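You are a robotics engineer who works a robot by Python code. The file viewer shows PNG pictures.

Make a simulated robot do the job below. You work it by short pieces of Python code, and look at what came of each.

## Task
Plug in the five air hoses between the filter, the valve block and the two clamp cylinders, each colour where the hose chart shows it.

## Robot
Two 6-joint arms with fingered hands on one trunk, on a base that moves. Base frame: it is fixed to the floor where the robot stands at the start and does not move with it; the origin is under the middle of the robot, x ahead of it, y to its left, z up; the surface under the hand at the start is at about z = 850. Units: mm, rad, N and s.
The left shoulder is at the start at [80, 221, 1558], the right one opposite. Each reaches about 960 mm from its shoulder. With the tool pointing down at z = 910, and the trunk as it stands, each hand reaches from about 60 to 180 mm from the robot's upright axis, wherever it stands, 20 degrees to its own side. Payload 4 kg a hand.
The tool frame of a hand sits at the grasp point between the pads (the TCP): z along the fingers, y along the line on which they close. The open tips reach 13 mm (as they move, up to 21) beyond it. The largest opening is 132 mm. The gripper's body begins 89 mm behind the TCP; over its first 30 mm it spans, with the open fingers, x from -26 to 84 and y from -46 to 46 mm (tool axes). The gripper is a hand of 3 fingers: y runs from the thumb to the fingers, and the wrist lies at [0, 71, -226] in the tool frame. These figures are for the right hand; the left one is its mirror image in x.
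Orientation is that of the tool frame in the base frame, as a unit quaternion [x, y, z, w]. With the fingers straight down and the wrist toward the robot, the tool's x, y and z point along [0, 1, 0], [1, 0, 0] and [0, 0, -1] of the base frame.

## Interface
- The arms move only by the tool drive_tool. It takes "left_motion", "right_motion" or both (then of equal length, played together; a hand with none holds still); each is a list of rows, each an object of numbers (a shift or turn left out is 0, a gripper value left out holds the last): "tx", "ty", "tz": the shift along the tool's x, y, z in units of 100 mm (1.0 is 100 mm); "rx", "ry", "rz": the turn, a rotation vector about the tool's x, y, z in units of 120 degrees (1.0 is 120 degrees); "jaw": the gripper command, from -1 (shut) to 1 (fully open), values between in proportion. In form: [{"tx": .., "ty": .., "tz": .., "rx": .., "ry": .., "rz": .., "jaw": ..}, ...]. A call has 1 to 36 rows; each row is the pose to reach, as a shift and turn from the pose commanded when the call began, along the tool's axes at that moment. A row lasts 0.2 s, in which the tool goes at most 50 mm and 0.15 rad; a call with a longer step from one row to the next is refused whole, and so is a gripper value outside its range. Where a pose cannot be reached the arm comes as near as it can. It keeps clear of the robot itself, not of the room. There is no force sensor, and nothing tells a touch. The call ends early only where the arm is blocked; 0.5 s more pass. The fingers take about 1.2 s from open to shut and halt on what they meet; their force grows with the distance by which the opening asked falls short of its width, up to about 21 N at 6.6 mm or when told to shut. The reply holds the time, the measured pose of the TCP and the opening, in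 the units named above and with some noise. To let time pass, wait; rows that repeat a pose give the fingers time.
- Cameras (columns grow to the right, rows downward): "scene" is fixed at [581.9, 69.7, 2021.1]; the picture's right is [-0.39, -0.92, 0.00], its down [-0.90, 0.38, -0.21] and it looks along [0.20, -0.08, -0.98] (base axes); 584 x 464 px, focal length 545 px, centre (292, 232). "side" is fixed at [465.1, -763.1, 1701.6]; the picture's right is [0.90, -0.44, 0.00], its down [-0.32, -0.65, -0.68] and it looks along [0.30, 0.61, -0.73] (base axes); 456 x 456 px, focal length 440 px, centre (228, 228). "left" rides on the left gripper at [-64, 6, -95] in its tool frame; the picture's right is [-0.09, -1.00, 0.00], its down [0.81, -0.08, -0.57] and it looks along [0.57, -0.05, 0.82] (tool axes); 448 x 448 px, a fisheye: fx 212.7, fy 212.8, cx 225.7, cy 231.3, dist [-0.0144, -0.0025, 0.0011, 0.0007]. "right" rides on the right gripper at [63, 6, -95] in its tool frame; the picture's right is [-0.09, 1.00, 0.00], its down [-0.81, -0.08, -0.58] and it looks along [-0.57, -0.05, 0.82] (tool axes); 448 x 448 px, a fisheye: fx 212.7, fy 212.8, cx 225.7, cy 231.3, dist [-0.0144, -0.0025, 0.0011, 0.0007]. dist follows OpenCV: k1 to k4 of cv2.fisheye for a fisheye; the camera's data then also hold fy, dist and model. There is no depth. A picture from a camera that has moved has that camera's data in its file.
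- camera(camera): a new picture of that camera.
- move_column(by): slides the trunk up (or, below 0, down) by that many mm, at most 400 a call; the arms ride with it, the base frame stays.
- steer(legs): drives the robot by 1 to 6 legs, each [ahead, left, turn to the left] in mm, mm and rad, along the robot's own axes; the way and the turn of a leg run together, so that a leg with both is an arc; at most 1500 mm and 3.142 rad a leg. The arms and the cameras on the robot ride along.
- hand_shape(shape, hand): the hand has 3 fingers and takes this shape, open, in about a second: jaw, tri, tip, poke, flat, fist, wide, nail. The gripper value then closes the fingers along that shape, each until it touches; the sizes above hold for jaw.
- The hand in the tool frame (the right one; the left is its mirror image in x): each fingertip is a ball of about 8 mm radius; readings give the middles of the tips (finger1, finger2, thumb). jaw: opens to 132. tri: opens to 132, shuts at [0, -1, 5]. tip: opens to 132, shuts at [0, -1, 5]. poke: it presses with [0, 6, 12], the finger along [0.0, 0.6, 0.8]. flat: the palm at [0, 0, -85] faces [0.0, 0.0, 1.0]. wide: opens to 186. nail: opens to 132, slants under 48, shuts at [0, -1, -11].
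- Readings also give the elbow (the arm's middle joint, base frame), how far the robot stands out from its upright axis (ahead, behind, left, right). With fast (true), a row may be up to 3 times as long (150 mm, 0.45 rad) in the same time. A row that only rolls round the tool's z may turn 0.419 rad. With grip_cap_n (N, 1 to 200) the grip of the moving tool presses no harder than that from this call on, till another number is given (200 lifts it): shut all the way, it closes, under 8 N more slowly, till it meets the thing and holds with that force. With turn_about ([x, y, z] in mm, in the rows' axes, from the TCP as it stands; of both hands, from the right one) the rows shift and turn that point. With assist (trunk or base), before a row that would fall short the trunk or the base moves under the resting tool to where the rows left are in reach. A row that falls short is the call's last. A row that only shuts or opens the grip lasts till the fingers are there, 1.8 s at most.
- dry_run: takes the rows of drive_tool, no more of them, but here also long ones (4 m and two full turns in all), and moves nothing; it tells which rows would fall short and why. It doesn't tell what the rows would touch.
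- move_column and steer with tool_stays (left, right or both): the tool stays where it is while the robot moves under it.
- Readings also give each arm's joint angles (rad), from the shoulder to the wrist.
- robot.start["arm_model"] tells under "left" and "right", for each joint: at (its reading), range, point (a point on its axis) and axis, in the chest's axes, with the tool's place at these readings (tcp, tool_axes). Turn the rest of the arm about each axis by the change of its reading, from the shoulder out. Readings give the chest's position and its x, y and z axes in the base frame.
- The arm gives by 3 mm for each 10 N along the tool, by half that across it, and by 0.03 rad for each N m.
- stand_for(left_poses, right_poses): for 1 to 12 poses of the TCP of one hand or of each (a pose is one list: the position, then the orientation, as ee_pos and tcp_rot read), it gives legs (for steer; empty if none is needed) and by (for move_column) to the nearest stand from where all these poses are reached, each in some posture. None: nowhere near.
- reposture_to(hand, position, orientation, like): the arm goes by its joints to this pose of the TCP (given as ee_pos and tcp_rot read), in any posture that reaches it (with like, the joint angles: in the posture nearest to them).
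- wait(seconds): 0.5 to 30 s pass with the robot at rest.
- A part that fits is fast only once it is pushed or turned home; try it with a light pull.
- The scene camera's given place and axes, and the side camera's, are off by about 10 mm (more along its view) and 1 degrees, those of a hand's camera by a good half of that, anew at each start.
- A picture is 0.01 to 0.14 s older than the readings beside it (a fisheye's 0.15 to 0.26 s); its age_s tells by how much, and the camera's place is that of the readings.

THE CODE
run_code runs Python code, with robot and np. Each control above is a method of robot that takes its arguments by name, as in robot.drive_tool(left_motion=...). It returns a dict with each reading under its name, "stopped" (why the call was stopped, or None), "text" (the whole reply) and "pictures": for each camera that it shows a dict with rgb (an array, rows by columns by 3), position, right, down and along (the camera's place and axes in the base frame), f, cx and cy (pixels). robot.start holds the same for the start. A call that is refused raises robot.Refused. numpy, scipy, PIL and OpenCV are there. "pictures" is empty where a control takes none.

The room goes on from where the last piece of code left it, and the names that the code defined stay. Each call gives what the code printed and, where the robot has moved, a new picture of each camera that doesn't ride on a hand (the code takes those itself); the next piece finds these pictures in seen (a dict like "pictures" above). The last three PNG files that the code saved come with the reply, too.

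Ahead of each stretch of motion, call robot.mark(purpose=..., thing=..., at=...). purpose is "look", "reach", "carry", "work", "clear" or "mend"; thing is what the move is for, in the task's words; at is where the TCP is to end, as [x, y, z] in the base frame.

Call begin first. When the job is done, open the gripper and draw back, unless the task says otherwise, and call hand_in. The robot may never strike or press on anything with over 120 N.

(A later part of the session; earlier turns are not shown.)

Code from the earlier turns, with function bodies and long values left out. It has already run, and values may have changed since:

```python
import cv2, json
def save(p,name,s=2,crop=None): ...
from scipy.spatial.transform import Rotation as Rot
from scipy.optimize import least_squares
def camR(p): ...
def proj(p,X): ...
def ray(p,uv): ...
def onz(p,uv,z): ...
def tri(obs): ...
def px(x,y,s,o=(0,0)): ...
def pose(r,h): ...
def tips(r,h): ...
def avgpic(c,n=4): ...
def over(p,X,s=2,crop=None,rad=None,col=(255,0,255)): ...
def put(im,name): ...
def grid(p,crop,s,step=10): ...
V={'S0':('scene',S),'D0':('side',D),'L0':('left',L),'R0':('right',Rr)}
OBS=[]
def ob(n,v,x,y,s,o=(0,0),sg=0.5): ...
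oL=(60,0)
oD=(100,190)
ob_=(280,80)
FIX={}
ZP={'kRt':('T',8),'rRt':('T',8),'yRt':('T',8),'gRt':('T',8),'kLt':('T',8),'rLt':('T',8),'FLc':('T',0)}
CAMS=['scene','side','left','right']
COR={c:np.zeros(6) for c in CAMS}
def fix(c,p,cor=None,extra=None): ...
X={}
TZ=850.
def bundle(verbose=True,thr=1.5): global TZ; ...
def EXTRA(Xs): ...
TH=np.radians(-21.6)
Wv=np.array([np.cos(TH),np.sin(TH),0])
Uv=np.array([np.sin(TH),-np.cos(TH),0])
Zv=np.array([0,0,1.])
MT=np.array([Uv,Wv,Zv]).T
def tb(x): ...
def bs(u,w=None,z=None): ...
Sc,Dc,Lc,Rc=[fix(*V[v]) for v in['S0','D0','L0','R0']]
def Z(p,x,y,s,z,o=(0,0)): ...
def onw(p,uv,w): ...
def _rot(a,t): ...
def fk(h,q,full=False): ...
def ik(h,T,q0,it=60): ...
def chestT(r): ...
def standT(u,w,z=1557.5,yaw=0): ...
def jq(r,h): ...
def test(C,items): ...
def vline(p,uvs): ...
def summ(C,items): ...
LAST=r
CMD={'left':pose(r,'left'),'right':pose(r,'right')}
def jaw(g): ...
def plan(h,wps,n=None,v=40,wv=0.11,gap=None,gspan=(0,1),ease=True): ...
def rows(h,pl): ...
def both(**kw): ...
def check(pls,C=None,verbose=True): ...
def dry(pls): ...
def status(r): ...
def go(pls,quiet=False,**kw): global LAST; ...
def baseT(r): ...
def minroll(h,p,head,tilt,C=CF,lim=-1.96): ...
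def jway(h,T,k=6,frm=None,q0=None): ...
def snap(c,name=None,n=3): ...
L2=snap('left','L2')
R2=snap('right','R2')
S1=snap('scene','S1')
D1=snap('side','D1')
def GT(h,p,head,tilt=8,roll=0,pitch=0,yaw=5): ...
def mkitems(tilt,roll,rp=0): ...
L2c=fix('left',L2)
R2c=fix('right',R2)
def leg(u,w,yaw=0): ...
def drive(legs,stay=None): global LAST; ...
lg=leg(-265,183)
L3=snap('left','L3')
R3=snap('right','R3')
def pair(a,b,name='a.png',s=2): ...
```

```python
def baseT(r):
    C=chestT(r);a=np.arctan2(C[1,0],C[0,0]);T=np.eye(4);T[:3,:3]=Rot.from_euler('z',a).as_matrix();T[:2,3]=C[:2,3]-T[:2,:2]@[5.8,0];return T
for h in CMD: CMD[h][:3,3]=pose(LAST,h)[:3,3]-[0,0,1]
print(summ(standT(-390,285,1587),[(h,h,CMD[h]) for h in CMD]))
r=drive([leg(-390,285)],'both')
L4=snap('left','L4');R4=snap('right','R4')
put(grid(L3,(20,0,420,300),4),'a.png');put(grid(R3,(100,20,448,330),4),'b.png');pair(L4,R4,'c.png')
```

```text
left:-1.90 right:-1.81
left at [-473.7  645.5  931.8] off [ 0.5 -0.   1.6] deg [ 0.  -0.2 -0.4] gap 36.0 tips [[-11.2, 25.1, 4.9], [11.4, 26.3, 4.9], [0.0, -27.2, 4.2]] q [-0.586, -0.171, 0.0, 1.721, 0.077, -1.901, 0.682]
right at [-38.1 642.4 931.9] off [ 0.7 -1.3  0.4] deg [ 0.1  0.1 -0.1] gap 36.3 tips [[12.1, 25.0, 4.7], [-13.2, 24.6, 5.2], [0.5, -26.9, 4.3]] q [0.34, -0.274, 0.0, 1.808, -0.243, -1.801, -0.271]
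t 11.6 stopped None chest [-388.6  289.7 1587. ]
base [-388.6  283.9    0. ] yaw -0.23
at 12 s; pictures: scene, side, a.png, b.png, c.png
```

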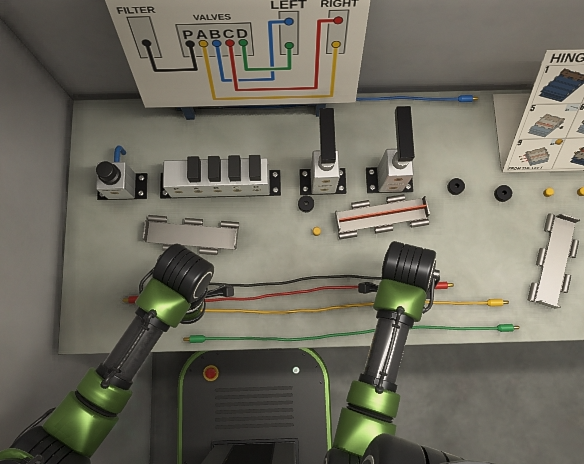

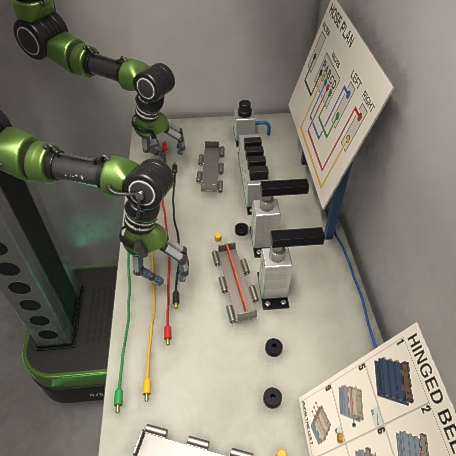

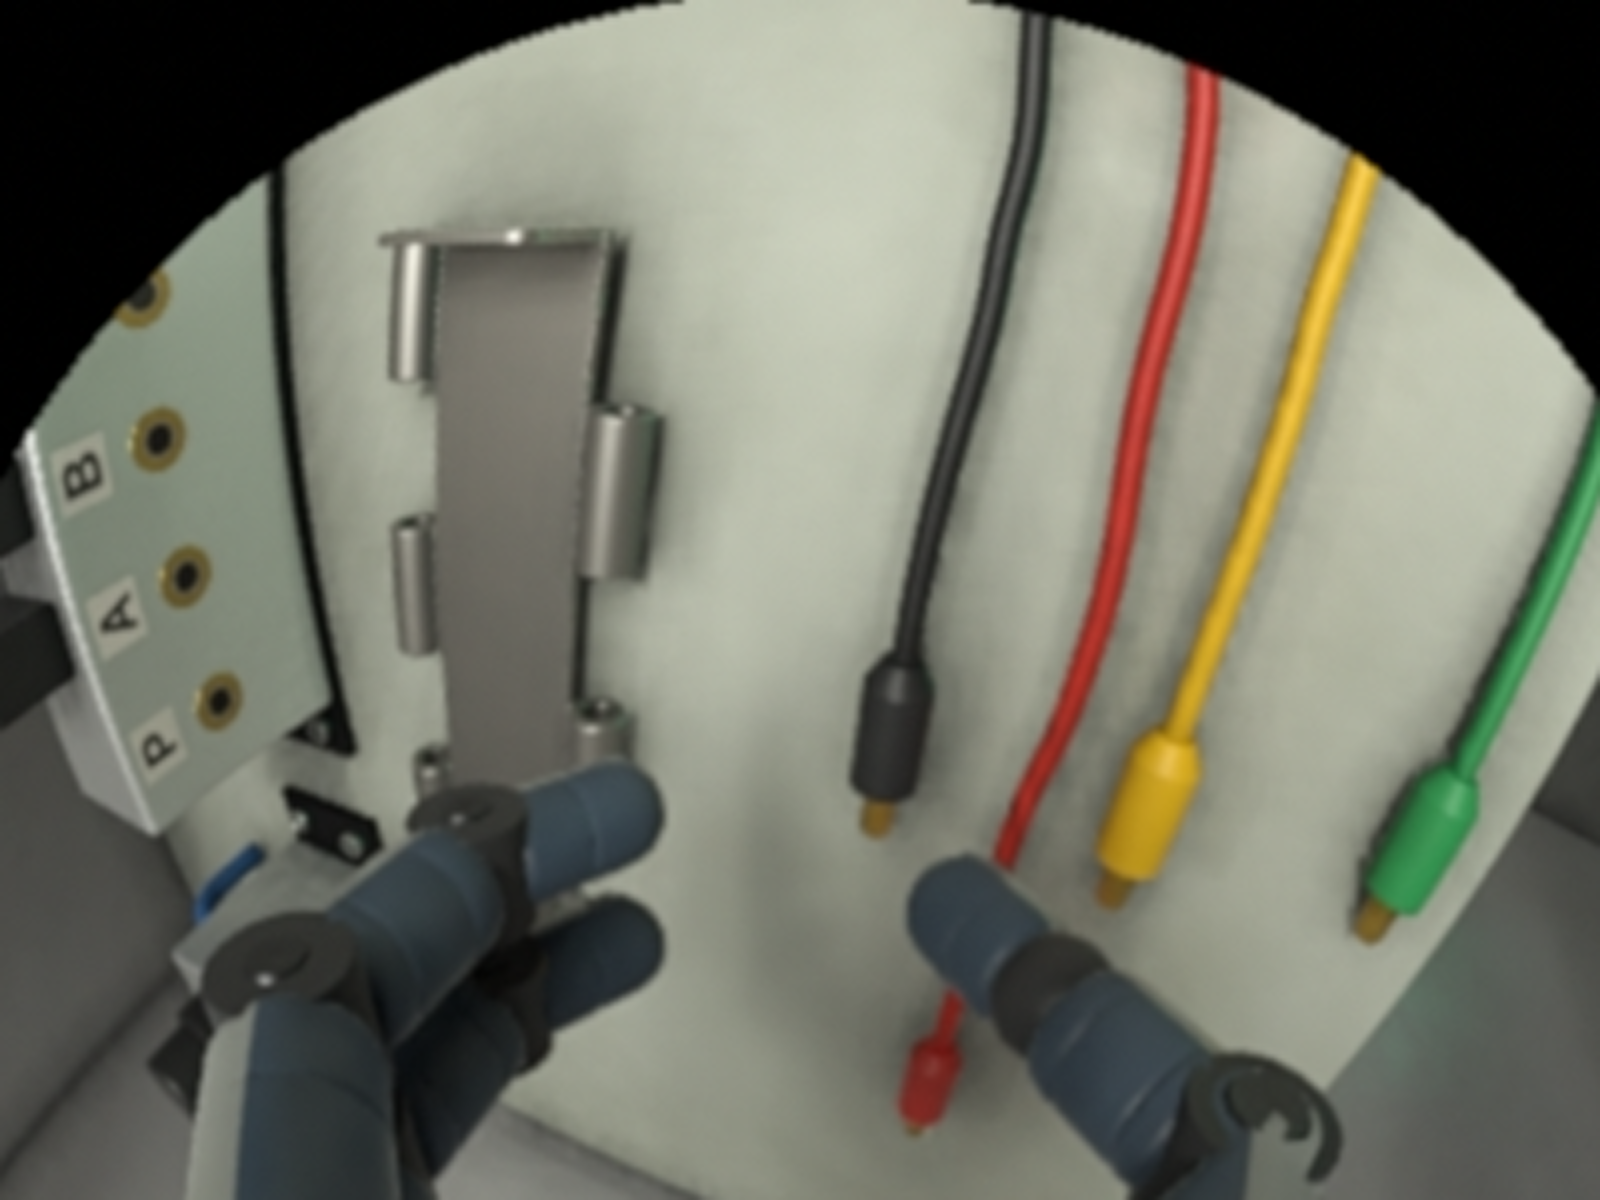

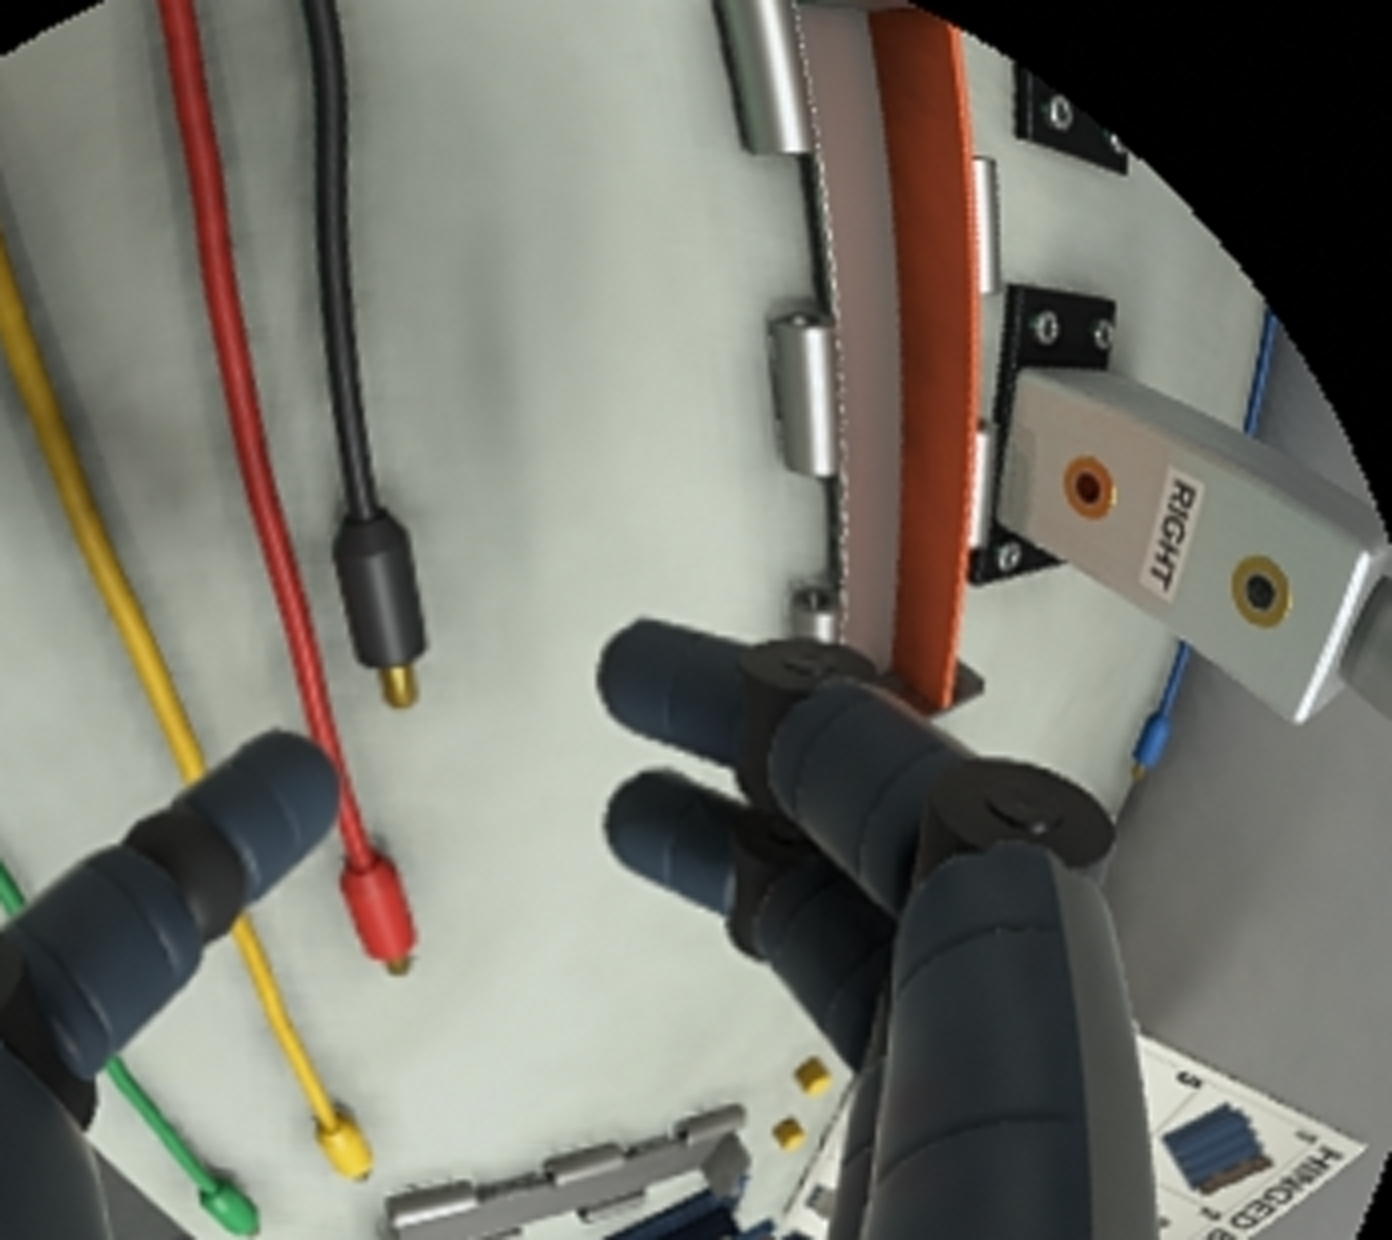

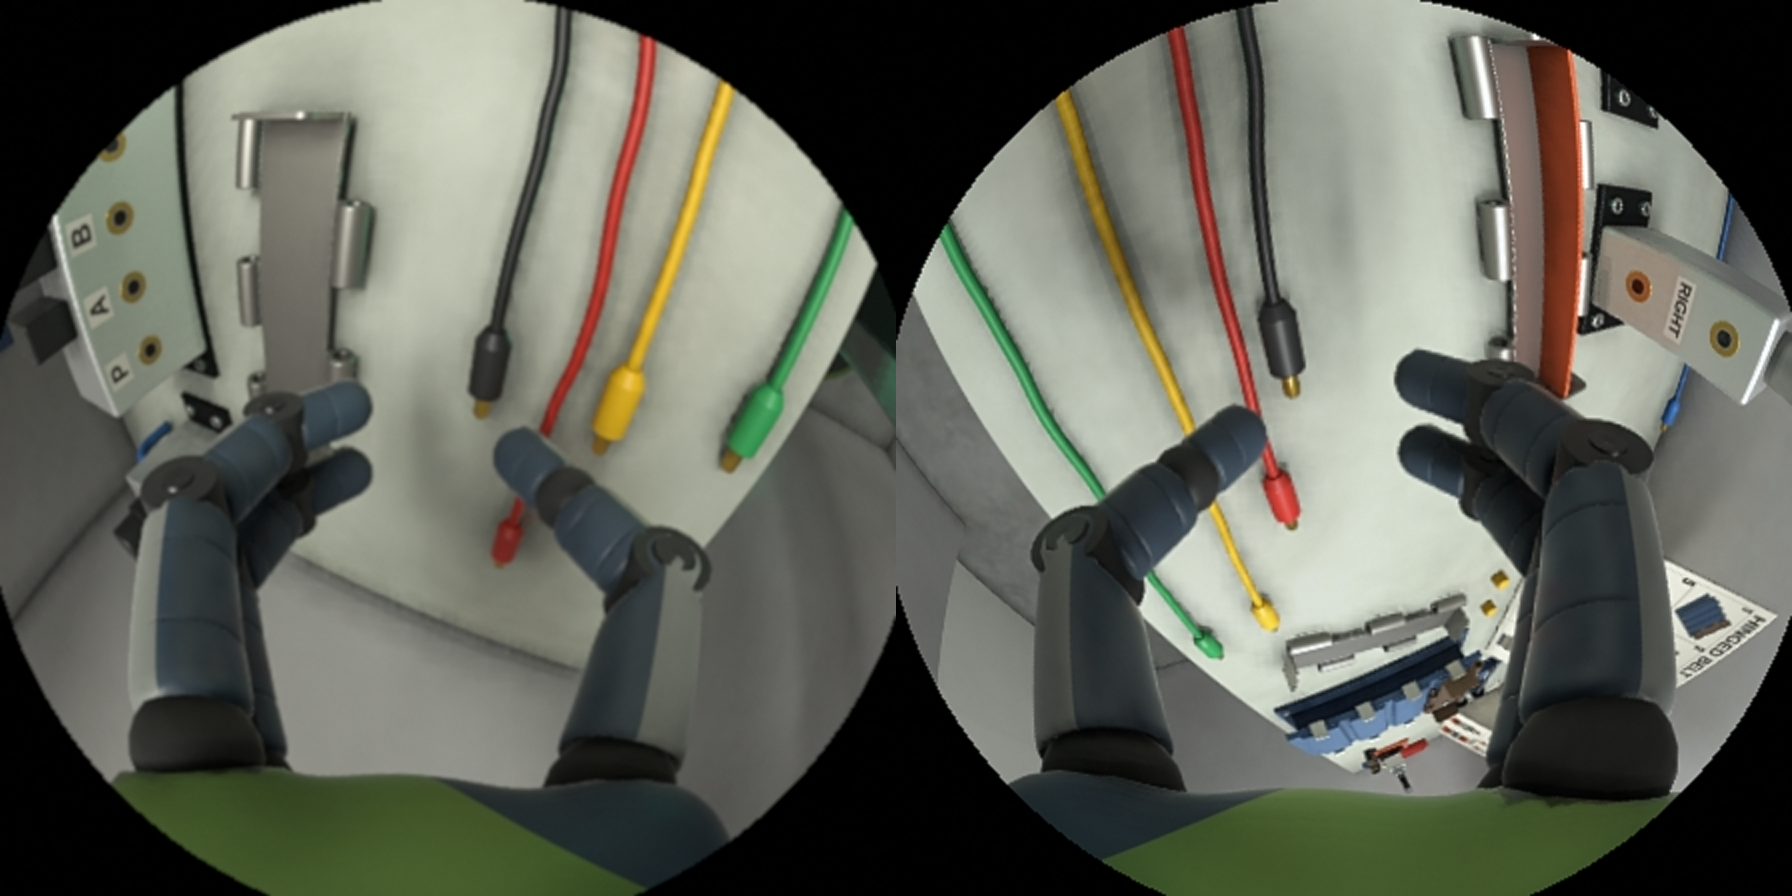

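```python
from scipy import ndimage as ndi
from scipy.optimize import minimize
# nominal camera in tool frame
NOM={}
for h in('left','right'):
    ps=[];Rs=[]
    for v,(c,p) in V.items():
        if c==h and 'meas' in p:
            T=p['meas'];ps.append(T[:3,:3].T@(p['position']-T[:3,3]));Rs.append(T[:3,:3].T@camR(p))
    R=Rot.from_matrix(Rs).mean().as_matrix();print(h,np.mean(ps,0),np.std(ps,0),np.degrees((Rot.from_matrix(Rs)*Rot.from_matrix(R).inv()).magnitude()))
    q={k:v for k,v in V[h[0].upper()+'3'][1].items() if k in('f','fy','cx','cy','dist','model')}
    q['position']=np.mean(ps,0);q['right'],q['down'],q['along']=R.T;NOM[h]=q;V['T'+h]=(h,q)
def samp(p,uv):
    im=p['rgb'].astype(float);return np.stack([ndi.map_coordinates(im[...,k],[uv[...,1],uv[...,0]],order=1,mode='nearest') for k in range(3)],-1)
def findport(pc,Xp,rng=6,mask=None):
    """pc corrected camera; returns pixel of the ring centre and a score"""
    st_=0.25;n=int((rng+12)/st_);g=np.arange(-n,n+1)*st_
    A,B=np.meshgrid(g,g);Pw=Xp+A[...,None]*Uv+B[...,None]*Zv
    im=samp(pc,proj(pc,Pw.reshape(-1,3)).reshape(A.shape+(2,)))
    yel=((im[...,0]+im[...,1])/2-im[...,2])/(im.mean(-1)+25);lum=np.log(im.mean(-1)+10)
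    m=int(11.5/st_);gg=np.arange(-m,m+1)*st_;rr=np.hypot(*np.meshgrid(gg,gg))
    sig=lambda x:1/(1+np.exp(-x/0.5))
    t1=(sig(8.6-rr)*sig(rr-4.2)).astype(np.float32);t2=(sig(rr-4.2)*.7+.3*sig(rr-8.6)).astype(np.float32);mk=(rr<11.5).astype(np.float32)
    c=cv2.matchTemplate(yel.astype(np.float32),t1,cv2.TM_CCOEFF_NORMED,mask=mk)+cv2.matchTemplate(lum.astype(np.float32),t2,cv2.TM_CCOEFF_NORMED,mask=mk)
    c=np.nan_to_num(c,nan=-1,posinf=-1,neginf=-1);i,j=np.unravel_index(c.argmax(),c.shape)
    if i in(0,c.shape[0]-1) or j in(0,c.shape[1]-1): return None,0,im
    di=.5*(c[i-1,j]-c[i+1,j])/(c[i-1,j]-2*c[i,j]+c[i+1,j]);dj=.5*(c[i,j-1]-c[i,j+1])/(c[i,j-1]-2*c[i,j]+c[i,j+1])
    a=(j+dj+m-n)*st_;b=(i+di+m-n)*st_
    return proj(pc,Xp+a*Uv+b*Zv),c[i,j]/2,im
X['Dp']=bs(-332,843.8,899);X['LU']=bs(-185.8,843.5,948);X['RL']=bs(-36,843.5,888)
PORTS=['F','P','A','B','C','Dp','LL','LU','RL','RU']
def addports(v,minsc=.8,skip=()):
    global OBS
    pc=fix(*V[v]);out=[]
    for n in PORTS:
        if n in skip: continue
        uv=proj(pc,X[n]);d=X[n]-pc['position']
        if np.hypot(uv[0]-223.5,uv[1]-223.5)>215 or np.linalg.norm(d)>480: continue
        q,sc,_=findport(pc,X[n])
        if q is not None and sc>minsc:
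            OBS=[o for o in OBS if not(o[0]==n and o[1]==v)];OBS.append((n,v,q,0.3));out.append((n,round(float(sc),2),(q-uv).round(1).tolist()))
    print(v,out)
for v in['L0','R0','L1','R1','L2','R2','L3','R3','L4','R4']: addports(v)
OBS=[o for o in OBS if not(o[0] in FIX and o[1] in('L0','R0'))]
for h,sg in(('left',-1),('right',1)):
    FIX[h+'a']=np.array([12*sg,25.7,5.]);FIX[h+'b']=np.array([-12*sg,25.7,5.]);FIX[h+'c']=np.array([0,-26.8,4.2])
for n,q in zip('abc',[(609,816),(615,945),(961,910)]): ob('left'+n,'Tleft',*q,4,(20,0),1.0)
for n,q in zip('abc',[(652,675),(654,820),(287,784)]): ob('right'+n,'Tright',*q,4,(100,20),1.0)
for n,q in dict(sF1=(351,843),sF2=(299,822),sV=(318,732),kLt=(876,822),yLt=(1111,893),gLt=(1369,929),rLt=(914,1125),Vtl=(153,833)).items(): ob(n,'L3',*q,4,(20,0),.6)
for n,q in dict(sL1=(1060,112),sR1=(1046,327),sR2=(1103,333),sR3=(1008,556),kRt=(399,693),rRt=(399,964),cap2=(817,1076),Rtl=(1368,552),bRt=(1138,771)).items(): ob(n,'R3',*q,4,(100,20),.6)
for n,q in dict(kRt=(875,290),yRt=(493,837),gRt=(337,890),cap2=(810,890),bRt=(1106,683)).items(): ob(n,'R2',*q,4,(100,70),.6)
ob('bRt','S0',1180,110,6,ob_);ob('sR3','D0',838,567,5,oD);ob('yLt','L0',1069,934,5,oL);ob('gLt','L0',1283,1034,5,oL)
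OBS=[o for o in OBS if not(o[0]=='kLt' and o[1]=='L0')];ob('kLt','L0',893,815,5,oL)
ZP.update(yLt=('T',8),gLt=('T',8),bRt=('T',8))
import inspect
src='''
def bundle(verbose=True,thr=1.2):
    global TZ,EV
    cnt={}
    for n,v,uv,sg in OBS: cnt.setdefault(n,[]).append((v,uv))
    names=[n for n in cnt if n not in FIX and (len(cnt[n])>1 or n in ZP)]
    for n in names:
        if n not in X:
            o=[(fix(*V[v]),uv) for v,uv in cnt[n]]
            X[n]=tri(o)[0] if len(o)>1 else onz(o[0][0],o[0][1],858)
    hv=[v for v in V if V[v][0] in('left','right') and v[0]!='T' and any(o[1]==v for o in OBS)]
    x0=np.concatenate([COR[c] for c in CAMS]+[[TZ]]+[X[n] for n in names]+[EV.get(v,np.zeros(6)) for v in hv])
    byv={}
    for o in OBS:
        if o[0] in names or o[0] in FIX: byv.setdefault(o[1],[]).append(o)
    def un(x):
        C={c:x[6*i:6*i+6] for i,c in enumerate(CAMS)};Xs={n:x[25+3*i:28+3*i] for i,n in enumerate(names)};Xs.update(FIX)
        k=25+3*len(names);E={v:x[k+6*i:k+6*i+6] for i,v in enumerate(hv)}
        return C,x[24],Xs,E
    cache={}
    def res(x,rep=False):
        C,tz,Xs,E=un(x);out=[]
        for v,os in byv.items():
            cr=C[V[v][0]]+E.get(v,0);Pn=np.array([Xs[o[0]] for o in os]);key=(v,cr.tobytes(),Pn.tobytes())
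            if key not in cache: cache[key]=np.atleast_2d(proj(fix(V[v][0],V[v][1],cr),Pn))-np.array([o[2] for o in os])
            e=cache[key]
            out.append((e/np.array([o[3] for o in os])[:,None]).ravel())
            if rep:
                for o,ee in zip(os,e):
                    if np.hypot(*ee)>thr: print('  resid',o[0],v,ee)
        for c in CAMS:
            k=1 if c in('scene','side') else .55
            out.append(C[c]/(k*np.array([8,8,14,.014,.014,.014])))
        for v in hv: out.append(E[v]/np.array([.8,.8,.8,.0025,.0025,.0025]))
        out.append([(tz-850)/3])
        out.append([(Xs[n][2]-tz-z[1])/0.4 for n,z in ZP.items() if n in Xs])
        out.append(EXTRA(Xs))
        return np.concatenate(out)
    s=least_squares(res,x0,loss='soft_l1',f_scale=2,x_scale='jac',ftol=1e-6)
    C,TZ,Xs,E=un(s.x);COR.update(C);X.update({n:Xs[n] for n in names});EV=E
    if verbose:
        res(s.x,True)
        cov=np.linalg.pinv(s.jac.T@s.jac);sd=np.sqrt(np.diag(cov))
        for i,c in enumerate(CAMS): print(c,C[c][:3],np.degrees(C[c][3:]).round(2).tolist(),'sd',sd[6*i:6*i+3],np.degrees(sd[6*i+3:6*i+6]).round(2).tolist())
        print('TZ',round(TZ,2),'+-',round(sd[24],2),'cost',round(s.cost,1),len(s.fun)-len(s.x))
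        return {n:sd[25+3*i:28+3*i] for i,n in enumerate(names)}
'''
EV={};exec(src)
def EXTRA(Xs):
    T={n:tb(Xs[n]) for n in PORTS if n in Xs};o=[]
    vb=[T[n] for n in['P','A','B','C','Dp'] if n in T]
    for i in range(1,len(vb)): o+=[(vb[i][2]-vb[0][2])/.15]
    for i in range(1,len(vb)-1): o+=list((vb[i+1]+vb[i-1]-2*vb[i])[:2]/.15)
    for a,b in(('LL','LU'),('RL','RU')):
        if a in T and b in T: o+=list((T[a]-T[b])[:2]/.15)
    for a,b in(('LL','RL'),('LU','RU')):
        if a in T and b in T: o+=[(T[a][2]-T[b][2])/.2]
    for n in T: o+=[(T[n][1]-T['P'][1])/2.]
    return o
sd=bundle()
for n in PORTS+['kLt','kRt','yLt','gLt','rLt','rRt','yRt','gRt','bRt']: print(n,tb(X[n]),sd.get(n))
for v in EV: print(v,EV[v][:3],np.degrees(EV[v][3:]).round(2).tolist())
```

```text
left [-63.6   7.1 -93.9] [0.8 1.2 0.8] [0.3 0.2 0.1 0.2]
right [ 63.5   6.1 -94.4] [0.5 0.4 0.4] [0.  0.1 0.1 0. ]
L0 [('P', 0.87, [-0.3, -0.0]), ('A', 0.86, [-0.3, 0.0]), ('B', 0.91, [-0.2, -0.1]), ('C', 0.92, [-0.3, -0.1])]
R0 []
L1 [('P', 0.84, [-0.5, 0.5]), ('A', 0.83, [-0.6, 0.4]), ('B', 0.85, [-0.5, 0.2]), ('C', 0.88, [-0.7, 0.1])]
R1 []
L2 []
R2 [('RL', 0.85, [0.2, 0.4]), ('RU', 0.95, [-0.3, 0.1])]
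L3 [('P', 0.95, [-0.7, 0.3]), ('A', 0.97, [-0.8, 0.7]), ('B', 0.97, [-0.9, 0.9])]
R3 [('RL', 0.87, [1.1, -0.5]), ('RU', 0.95, [0.7, -1.1])]
L4 [('P', 0.96, [-0.6, -0.2]), ('A', 0.97, [-0.7, -0.1]), ('B', 0.97, [-0.8, -0.2])]
R4 [('RL', 0.86, [-0.2, 1.5]), ('RU', 0.94, [-0.6, 1.3])]
  resid LL R0 [ 1.3 -1.5]
  resid lefta Tleft [ 0.2 -1.3]
scene [11.1  5.4 -5. ] [-0.36, 0.14, 0.01] sd [4.7 5.1 2.6] [0.26, 0.24, 0.1]
side [ 2.2 -5.  -0.5] [-0.81, 0.38, 0.2] sd [4.8 4.  3.4] [0.21, 0.25, 0.2]
left [ 6.2 -0.4 -8.9] [-0.28, 0.55, -0.31] sd [0.8 0.7 1.2] [0.22, 0.27, 0.22]
right [4.1 6.4 1. ] [0.11, 0.13, 0.25] sd [0.5 0.5 1. ] [0.2, 0.18, 0.16]
TZ 851.51 +- 1.05 cost 30.7 178
F [-634.7  843.4  907.1] [2.  1.6 2.4]
P [-499.7  843.6  901. ] [1.4 1.  1.7]
A [-457.8  843.5  901. ] [1.3 0.9 1.7]
B [-416.   843.4  901. ] [1.2 0.9 1.7]
C [-374.1  843.3  901. ] [1.2 1.  1.7]
Dp [-332.   843.8  899. ] None
LL [-186.2  843.2  890.4] [1.3 1.3 1.2]
LU [-185.8  843.5  948. ] None
RL [-37.2 842.8 890.4] [0.9 1.1 1.2]
RU [-37.3 842.8 950.8] [0.9 1.1 1.1]
kLt [-508.1  650.4  859.5] [1.1 1.  1.1]
kRt [ -5.7 649.3 859.4] [0.7 0.9 1.1]
yLt [-505.6  593.6  859.5] [1.  1.1 1.1]
gLt [-489.6  534.2  859.5] [1.1 1.2 1.1]
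rLt [-620.1  619.4  859.5] [1.2 1.5 1.1]
rRt [ 82.4 631.8 859.6] [0.9 1.1 1.1]
yRt [197.6 590.8 859.5] [1.1 1.5 1.1]
gRt [214.6 536.9 859.6] [1.2 1.7 1.1]
bRt [ 176.1 1061.7  859.5] [1.8 2.4 1.1]
L0 [-0.5  0.2  0.3] [-0.0, -0.04, 0.04]
R0 [-0.2 -0.   0.1] [-0.01, -0.02, -0.03]
L1 [ 0.  -0.2  0. ] [0.02, -0.0, 0.02]
R2 [ 0.4 -0.   0.1] [-0.0, 0.05, 0.03]
L3 [ 0.9 -0.1 -0.9] [-0.03, 0.07, -0.08]
R3 [-0.4  0.7  0.8] [-0.05, -0.08, 0.07]
L4 [-0.   0.4  0.3] [-0.03, 0.04, -0.04]
R4 [ 0.3 -0.7 -0.3] [0.08, 0.06, -0.04]
at 12 s; pictures: none, as the robot has not moved
```

```python
PD=dict(rs=3.5,ls=14.5,rb=8.,lb=25.,lt=32.,rc=4.)
def plug_outline(pc,o,d,D=None):
    """silhouette sample points (3D) with part labels; o = centre of the body's front face, d = tip direction"""
    D=D or PD;v=pc['position']-o;n=v-d*(v@d);dist=np.linalg.norm(n);n/=dist;s=np.cross(d,n);out=[]
    def side(r,a0,a1,k,lab):
        for sg in(1,-1):
            e=n*(r/dist)+sg*s*np.sqrt(1-(r/dist)**2)
            for a in np.linspace(a0,a1,k): out.append((o+d*a+e*r,e,lab))
    side(D['rb'],-D['lb']+1.5,-1.5,10,'body')
    va=(pc['position']-o)@d/dist   # <0: seen from behind
    hid=max(0,-va)*D['rb']
    if hid+1.5<D['ls']-D['rs']: side(D['rs'],hid+1.,D['ls']-D['rs'],4,'stem')
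    for a in np.radians(np.linspace(-65,65,11)):
        e=n*np.cos(a)+s*np.sin(a)
        if va>0: e=-n*np.cos(a)+s*np.sin(a)
        if va<0 or abs(a)>.6: out.append((o+e*D['rb'],e*.3*abs(np.sin(a))*2+d,'front'))
    c=o+d*(D['ls']-D['rs']);vv=pc['position']-c;vv/=np.linalg.norm(vv);f=d-vv*(d@vv);f/=np.linalg.norm(f);g=np.cross(vv,f)
    for a in np.radians(np.linspace(-70,70,7)):
        e=f*np.cos(a)+g*np.sin(a);out.append((c+e*D['rs'],e,'tip'))
    for sg in(1,-1):
        for t in(.4,.7,1.): out.append((o-d*(D['lb']+t*(D['lt']-D['lb']))+sg*s*(D['rb']+t*(D['rc']-D['rb'])),sg*s-d*.5,'cone'))
    return out
def show(pc,pts,center,half=32,s=10,col=(255,0,255)):
    c=np.round(proj(pc,center)).astype(int);x0,y0=np.clip(c-half,0,448-2*half)
    im=cv2.resize(pc['rgb'][y0:y0+2*half,x0:x0+2*half],None,fx=s,fy=s,interpolation=cv2.INTER_CUBIC)
    for q in pts:
        uv=(proj(pc,q)-[x0,y0]+.5)*s-.5;cv2.circle(im,tuple(int(round(v*16)) for v in uv),28,col,-1,cv2.LINE_AA,4)
    return im
def edges(pc,ol,rng=2.5):
    out=[]
    for Pt,e,lab in ol:
        a=proj(pc,Pt);n=proj(pc,Pt+e*.5)-a
        if np.linalg.norm(n)<1e-3: out.append(None);continue
        n/=np.linalg.norm(n);t=np.array([-n[1],n[0]]);ts=np.arange(-rng-1,rng+1.01,.25)
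        pr=np.mean([samp(pc,a+ts[:,None]*n+k*t) for k in(-.6,0,.6)],0);pr=ndi.gaussian_filter1d(pr,2.,axis=0,mode='nearest')
        g=np.linalg.norm(np.gradient(pr,axis=0),axis=1)*4;g[:4]=0;g[-4:]=0;i=g.argmax()
        if i<=4 or i>=len(ts)-5 or g[i]<8: out.append(None);continue
        di=.5*(g[i-1]-g[i+1])/(g[i-1]-2*g[i]+g[i+1]);out.append((a+n*(ts[i]+di*.25),n,g[i]))
    return out
def fitplug(pc,o,d,prior,keep=None,free=(),rngs=(4,2.5,1.5),D=None):
    """prior(o,d)->residual list"""
    D=dict(D or PD);o=np.array(o,float);d=np.array(d,float)/np.linalg.norm(d)
    for rng in rngs:
        ol=plug_outline(pc,o,d,D);ed=edges(pc,ol,rng)
        idx=[i for i,e in enumerate(ed) if e is not None and ol[i][2]!='cone' and (keep is None or keep(ol[i],o,d))]
        b1=np.cross(d,[.3,.2,.9]);b1/=np.linalg.norm(b1);b2=np.cross(d,b1);N0=len(ol)
        def un(x):
            dd=d+b1*x[3]+b2*x[4];DD=dict(D);DD.update({k:D[k]+x[5+i] for i,k in enumerate(free)});return o+x[:3],dd/np.linalg.norm(dd),DD
        def res(x):
            oo,dd,DD=un(x);l=plug_outline(pc,oo,dd,DD)
            if len(l)!=N0: return np.r_[np.ones(len(idx))*5,prior(oo,dd)]
            uv=proj(pc,[l[i][0] for i in idx]);return np.r_[[(uv[k]-ed[i][0])@ed[i][1]/.35 for k,i in enumerate(idx)],prior(oo,dd)]
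        s=least_squares(res,np.zeros(5+len(free)),loss='cauchy',f_scale=1.5,x_scale=[1,1,1,.03,.03]+[1]*len(free));o,d,D=un(s.x)
    return o,d,D,(len(idx),round(float(np.median(np.abs(s.fun[:len(idx)]))*.35),2))
def ontable(o,d): return [(o[2]-TZ-8)/.1,d[2]/.003]
ims=[]
for v,n,sg in[('L4','kLt',-1),('L4','yLt',-1),('R4','kRt',1),('R3','kRt',1)]:
    pc=fix(*V[v],extra=EV[v]);d=Uv*sg;o=X[n]-d*11
    o,d,Dn,q=fitplug(pc,o,d,ontable,free=('rb','rs','ls'))
    print(v,n,tb(o),np.degrees(np.arctan2(d@Wv,abs(d@Uv))).round(1),{k:round(x,2) for k,x in Dn.items()},q)
    ims.append(show(pc,[x[0] for x in plug_outline(pc,o,d,Dn)],o-d*8))
put(np.vstack([np.hstack(ims[:2]),np.hstack(ims[2:])]),'a.png')
```

```text
L4 kLt [-496.8  649.8  859.5] 0.0 {'rs': np.float64(3.67), 'ls': np.float64(15.15), 'rb': np.float64(7.61), 'lb': 25.0, 'lt': 32.0, 'rc': 4.0} (46, 0.08)
L4 yLt [-494.8  592.5  859.5] 0.3 {'rs': np.float64(3.76), 'ls': np.float64(14.32), 'rb': np.float64(7.14), 'lb': 25.0, 'lt': 32.0, 'rc': 4.0} (46, 0.07)
R4 kRt [-17.5 647.7 859.5] 0.1 {'rs': np.float64(3.79), 'ls': np.float64(15.28), 'rb': np.float64(7.79), 'lb': 25.0, 'lt': 32.0, 'rc': 4.0} (46, 0.12)
R3 kRt [-17.7 649.4 859.5] -0.1 {'rs': np.float64(3.82), 'ls': np.float64(15.25), 'rb': np.float64(7.81), 'lb': 25.0, 'lt': 32.0, 'rc': 4.0} (46, 0.12)
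at 12 s; pictures: a.png
```

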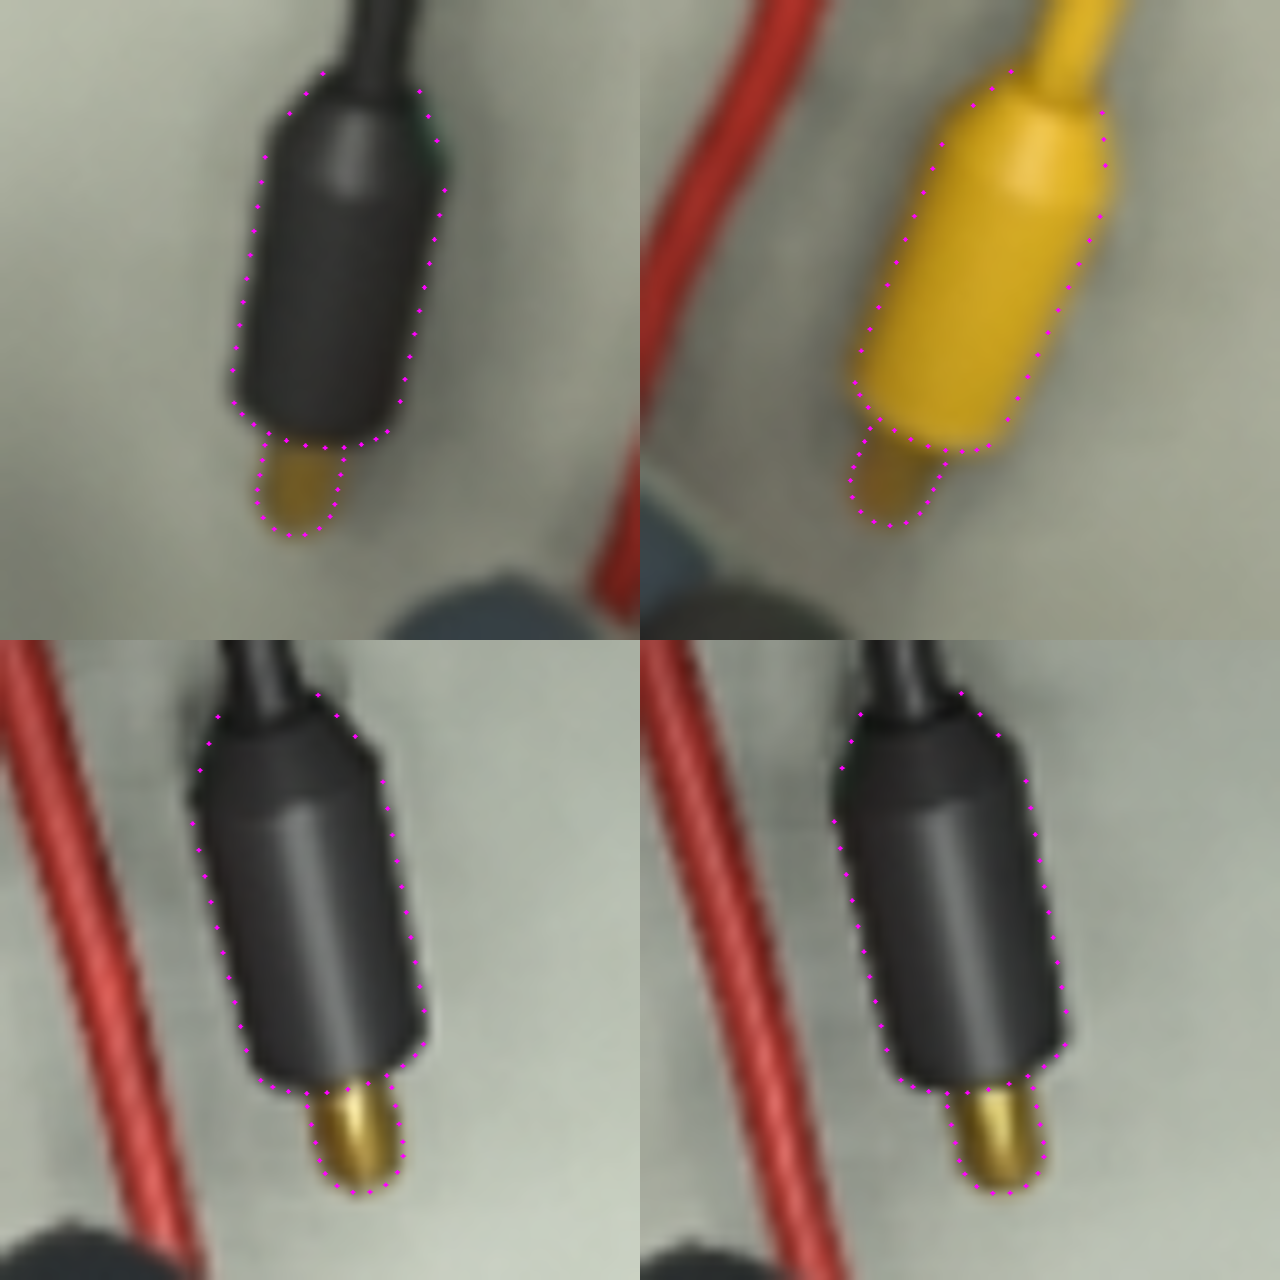

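```python
PD=dict(rs=3.8,ls=15.2,rb=7.8,lb=26.,lt=32.5,rc=4.)
def camT(h,T,p=None):
    q=fix(h,NOM[h]);R=camR(q);o=dict(q);o['position']=T[:3,:3]@q['position']+T[:3,3];o['right'],o['down'],o['along']=(T[:3,:3]@R).T
    if p is not None:o['rgb']=p['rgb']
    return o
ct=camT('right',np.eye(4))
def onx(p,uv,x):
    d=ray(p,uv);return p['position']+d*(x-p['position'][0])/d[0]
print('finger distal joint',onx(ct,px(805,660,4,(100,20)),21),'middle',onx(ct,px(1020,810,4,(100,20)),23))
print('thumb distal',onx(ct,px(185,870,4,(100,20)),5),'middle',onx(ct,px(172,535,2),11))
def topview(pc,u0,u1,w0,w1,z,s=4):
    A,B=np.meshgrid(np.arange(u0,u1,1/s),np.arange(w1,w0,-1/s));Pw=np.stack([A,B,np.full_like(A,z)],-1)@MT.T
    im=samp(pc,proj(pc,Pw.reshape(-1,3)).reshape(A.shape+(2,))).astype(np.uint8).copy()
    st_=10 if s>=4 else 50
    for u in range(int(np.ceil(u0/st_))*st_,int(u1),st_):
        for w in range(int(np.ceil(w0/st_))*st_,int(w1),st_): cv2.circle(im,(int((u-u0)*s),int((w1-w)*s)),1,(255,255,255),-1)
        if u%(2*st_)==0: cv2.putText(im,str(u),(int((u-u0)*s)-15,12),0,.4,(0,0,255),1)
    for w in range(int(np.ceil(w0/st_))*st_,int(w1),st_): cv2.putText(im,str(w),(0,int((w1-w)*s)+4),0,.4,(0,0,255),1)
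    return im
put(np.hstack([topview(fix(*V['L4']),-540,-410,570,680,TZ+3,6),topview(fix(*V['R4']),-100,30,570,680,TZ+3,6)]),'a.png')
put(topview(fix(*V['S1']),-760,400,490,1090,TZ+3,1.4),'b.png')
```

```text
finger distal joint [ 21.   39.6 -14.4] middle [ 23.   47.1 -48.8]
thumb distal [  5.  -32.1 -21.9] middle [ 11.  -50.  -47.9]
at 12 s; pictures: a.png, b.png
```

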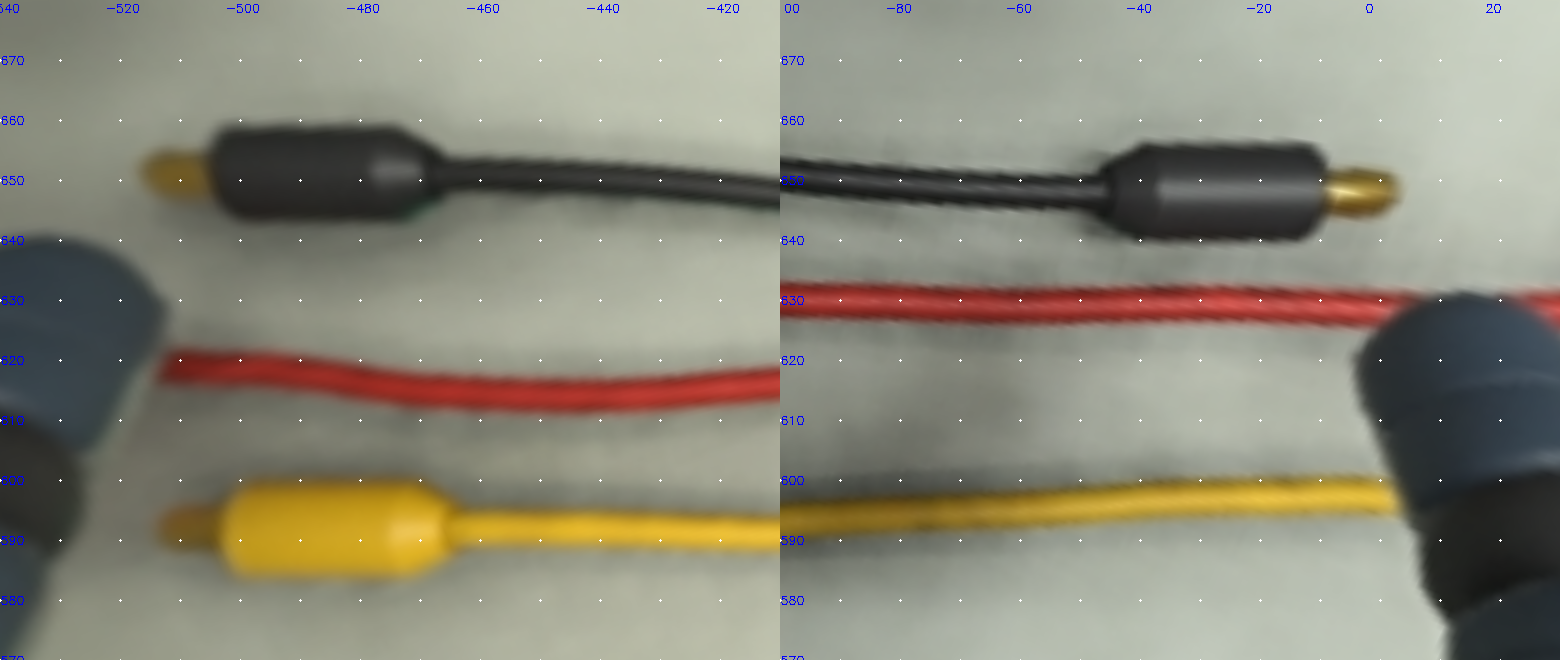

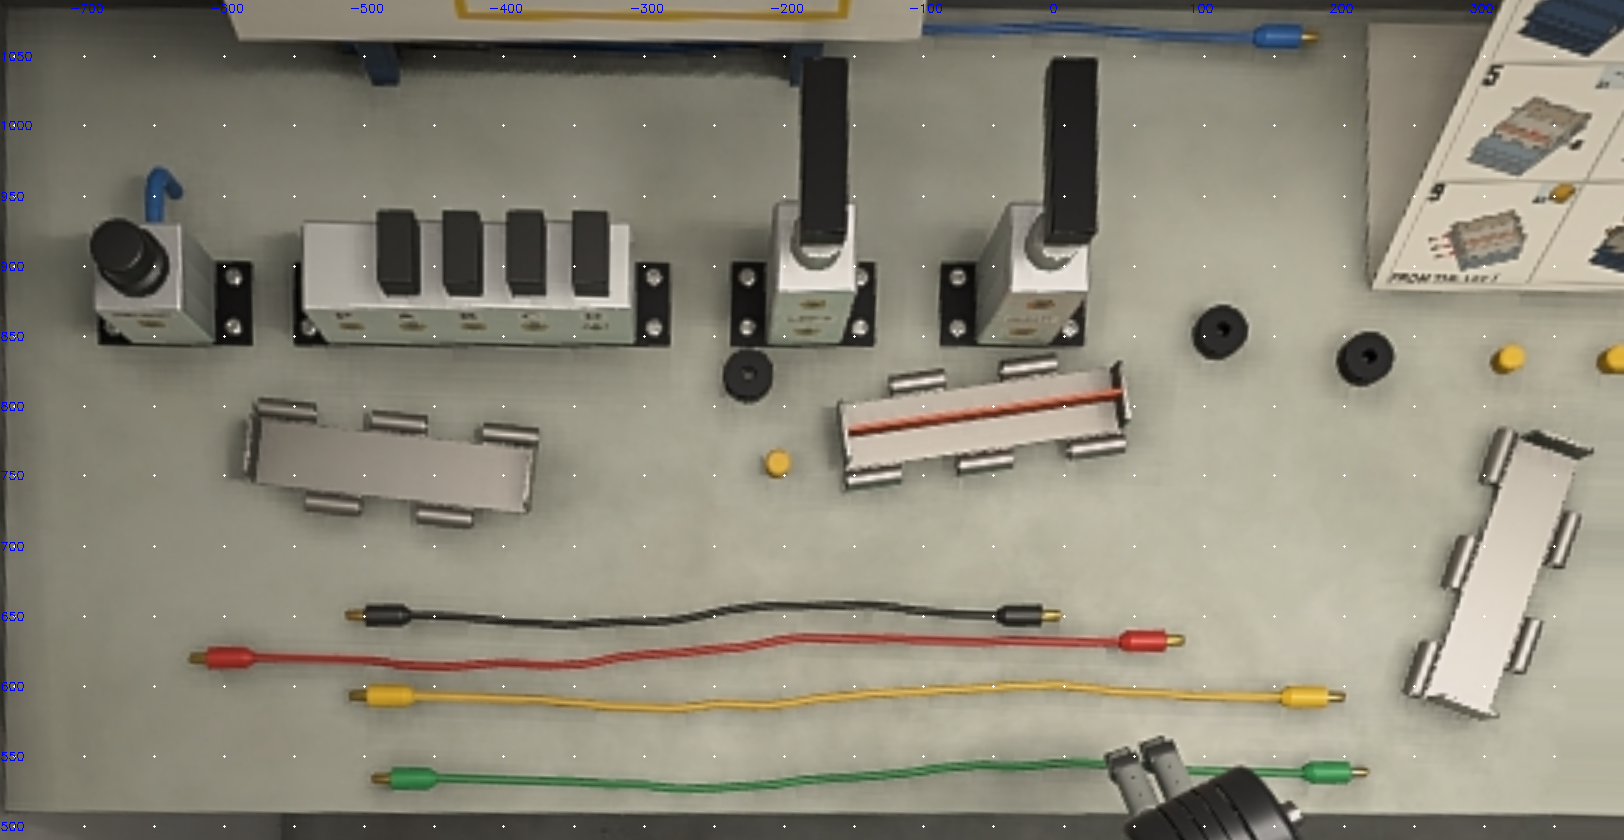

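```python
TILT,YAW,SF=8,7,10.
def tipsT(h,g=15.5):
    sg=1 if h=='left' else -1
    return np.array([[12*sg,g/2+7.7,5],[-12*sg,g/2+7.7,5],[0,-(g/2+8.8),4.2]])  # front, rear, thumb
def grasp(h,o,head,roll=5,zt=None,tilt=None,sf=None):
    """o: table coords of the plug's front-face centre"""
    T=GT(h,(0,0,0),head,TILT if tilt is None else tilt,roll,0,YAW);a=np.radians(head);d=np.cos(a)*Wv-np.sin(a)*Uv;s=np.cross(Zv,d)
    t=tipsT(h)@T[:3,:3].T
    p=bs(o)+d*(-(SF if sf is None else sf)-t[0]@d)-s*((t[0]+t[2])@s/2);p[2]=(TZ+7.2 if zt is None else zt)-t[:,2].min()
    T[:3,3]=p;return T
def sh(T,u=0,w=0,z=0):
    T=T.copy();T[:3,3]+=bs(u,w,z);return T
def setgap(pl,g,k=0): return [(T,g if i>=k else g0) for i,(T,g0) in enumerate(pl)]
def seeplug(h,p,o,head,T=None):
    pc=camT(h,CMD[h] if T is None else T,p);a=np.radians(head);d=np.cos(a)*Wv-np.sin(a)*Uv
    o,d,Dn,q=fitplug(pc,bs(o),d,ontable)
    hd=np.degrees(np.arctan2(-d@Uv,d@Wv));print(h,'plug',tb(o),'head %.1f'%hd,q)
    return tb(o),hd,show(pc,[x[0] for x in plug_outline(pc,o,d,Dn)],o-d*8,40,8)
# belief of the present pose: readings refined by the bundle
for h,v in(('left','L4'),('right','R4')):
    pc=fix(*V[v],extra=EV[v]);q=fix(h,NOM[h]);R=camR(pc)@camR(q).T
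    print(h,tb(CMD[h][:3,3]),tb(pc['position']-R@q['position']),np.degrees(Rot.from_matrix(R@CMD[h][:3,:3].T).as_rotvec()))
    CMD[h][:3,:3]=Rot.from_matrix([R,pose(LAST,h)[:3,:3],CMD[h][:3,:3]]).mean().as_matrix();CMD[h][:3,3]=(pc['position']-R@q['position']+pose(LAST,h)[:3,3])/2
oL,hL,a=seeplug('left',L4,(-496.8,649.8,859.5),90);oR,hR,b=seeplug('right',R4,(-17.5,647.7,859.5),-90)
gl=grasp('left',oL,hL);gr=grasp('right',oR,hR)
print(tb(tipsT('left')@gl[:3,:3].T+gl[:3,3])-oL,tb(gl[:3,3]))
wl=jway('left',sh(gl,z=14),3)+[gl]
wr=jway('right',sh(gr,w=2.5,z=16),3)+[sh(gr,w=3,z=9),sh(gr,w=9,z=6.5),sh(gr,w=13,z=0)]
pls=both(left=dict(wps=wl,v=11,wv=.07),right=dict(wps=wr,v=11,wv=.07))
pls={'left':setgap(pls['left'],26),'right':setgap(pls['right'],25)}
check(pls);dry(pls)
for h in pls: print([tb(T[:3,3]).round(1).tolist() for T,g in pls[h]])
```

```text
left [-474.2  645.6  930.2] [-473.7  646.   931.7] [-0.1  0.1 -0.1]
right [-38.9 643.7 931.5] [-38.5 643.2 932.1] [ 0.1 -0.2 -0. ]
left plug [-496.7  649.6  859.5] head 89.9 (46, 0.15)
right plug [-17.3 647.2 859.5] head -90.0 (46, 0.12)
[[ 10.   16.5   2.8]
 [ 33.6  13.9  -0.8]
 [ 18.  -16.6  -0.4]] [-476.1  649.1  864.3]
left 9 rows maxerr 0.0 elbow min 1.27 wrist min -2.00 maxstep 0.07 end [-0.48, 0.05, 1.27, 0.11, -1.95, 0.42]
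right 9 rows maxerr 0.0 elbow min 1.33 wrist min -1.92 maxstep 0.07 end [0.26, -0.01, 1.33, -0.35, -1.87, -0.33]
every row is in reach
left fingertips at the last pose, as now bent (base frame): [[797.0, 182.0, 860.0], [808.0, 203.0, 863.0], [756.0, 218.0, 859.0]]
right fingertips at the last pose, as now bent (base frame): [[655.0, -204.0, 859.0], [649.0, -227.0, 863.0], [602.0, -202.0, 858.0]]
[[-473.7, 646.4, 927.4], [-473.8, 647.6, 917.8], [-474.0, 648.5, 908.2], [-474.5, 649.2, 898.6], [-475.0, 649.4, 889.8], [-475.7, 649.2, 883.8], [-476.1, 649.1, 874.5], [-476.1, 649.1, 867.3], [-476.1, 649.1, 864.3]]
[[-38.2, 643.3, 927.2], [-38.0, 644.6, 916.7], [-37.8, 645.9, 906.2], [-37.8, 647.2, 895.9], [-37.8, 648.1, 888.4], [-37.9, 649.1, 880.7], [-37.9, 652.5, 872.0], [-37.9, 658.5, 867.3], [-37.9, 659.7, 864.3]]
at 12 s; pictures: scene, side
```

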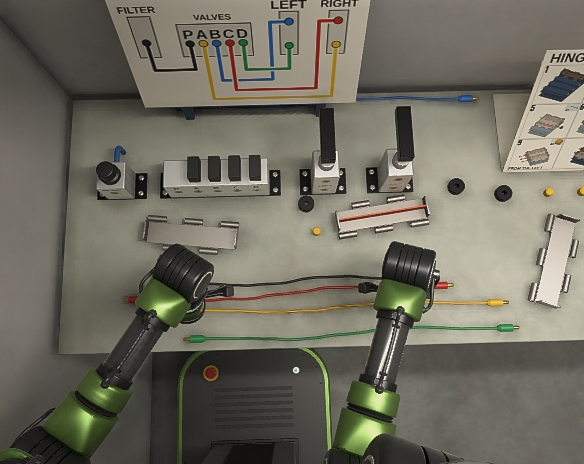

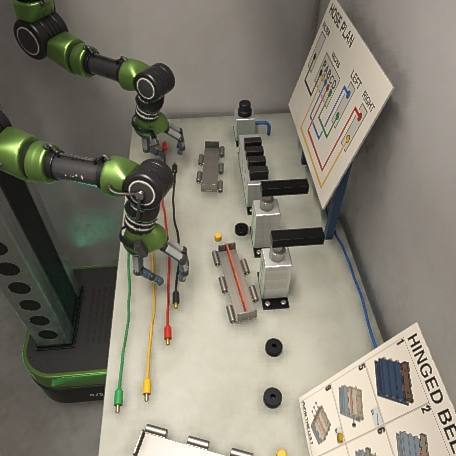

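```python
robot.mark(purpose='reach',thing='black hose',at=gl[:3,3].round().tolist())
pls=both(left=dict(wps=jway('left',sh(gl,z=13),3),v=16,wv=.08),right=dict(wps=jway('right',sh(gr,w=2.5,z=13),3),v=16,wv=.08))
pls={'left':setgap(pls['left'],26),'right':setgap(pls['right'],25)}
check(pls);r=go(pls)
L5=snap('left','L5');R5=snap('right','R5')
oL2,hL2,a=seeplug('left',L5,oL,90);oR2,hR2,b=seeplug('right',R5,oR,-90)
put(np.hstack([a,b]),'b.png');pair(L5,R5)
```

```text
left 6 rows maxerr 0.0 elbow min 1.32 wrist min -1.99 maxstep 0.09 end [-0.48, 0.03, 1.32, 0.11, -1.99, 0.43]
right 6 rows maxerr 0.0 elbow min 1.42 wrist min -1.91 maxstep 0.09 end [0.26, -0.05, 1.42, -0.35, -1.91, -0.35]
left at [-475.2  647.7  877.3] off [ 0.9 -1.4 -0. ] deg [ 0.1 -0.3 -0. ] gap 24.5 tips [[-12.1, 21.3, 4.4], [11.8, 20.8, 5.2], [0.1, -21.9, 3.1]] q [-0.485, 0.017, 0.0, 1.351, 0.113, -1.997, 0.433]
right at [-37.1 650.8 876.9] off [ 0.9  1.6 -0.4] deg [-0.   0.2  0.1] gap 22.7 tips [[12.2, 19.6, 5.3], [-11.9, 19.9, 6.3], [0.0, -21.6, 3.3]] q [0.272, -0.063, 0.0, 1.435, -0.356, -1.908, -0.361]
t 13.3 stopped None chest [-389.4  290.5 1585.3]
left plug [-497.7  649.9  859.5] head 89.7 (46, 0.38)
right plug [-17.8 647.9 859.5] head -90.5 (46, 0.11)
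at 13 s; pictures: scene, side, b.png, a.png
```

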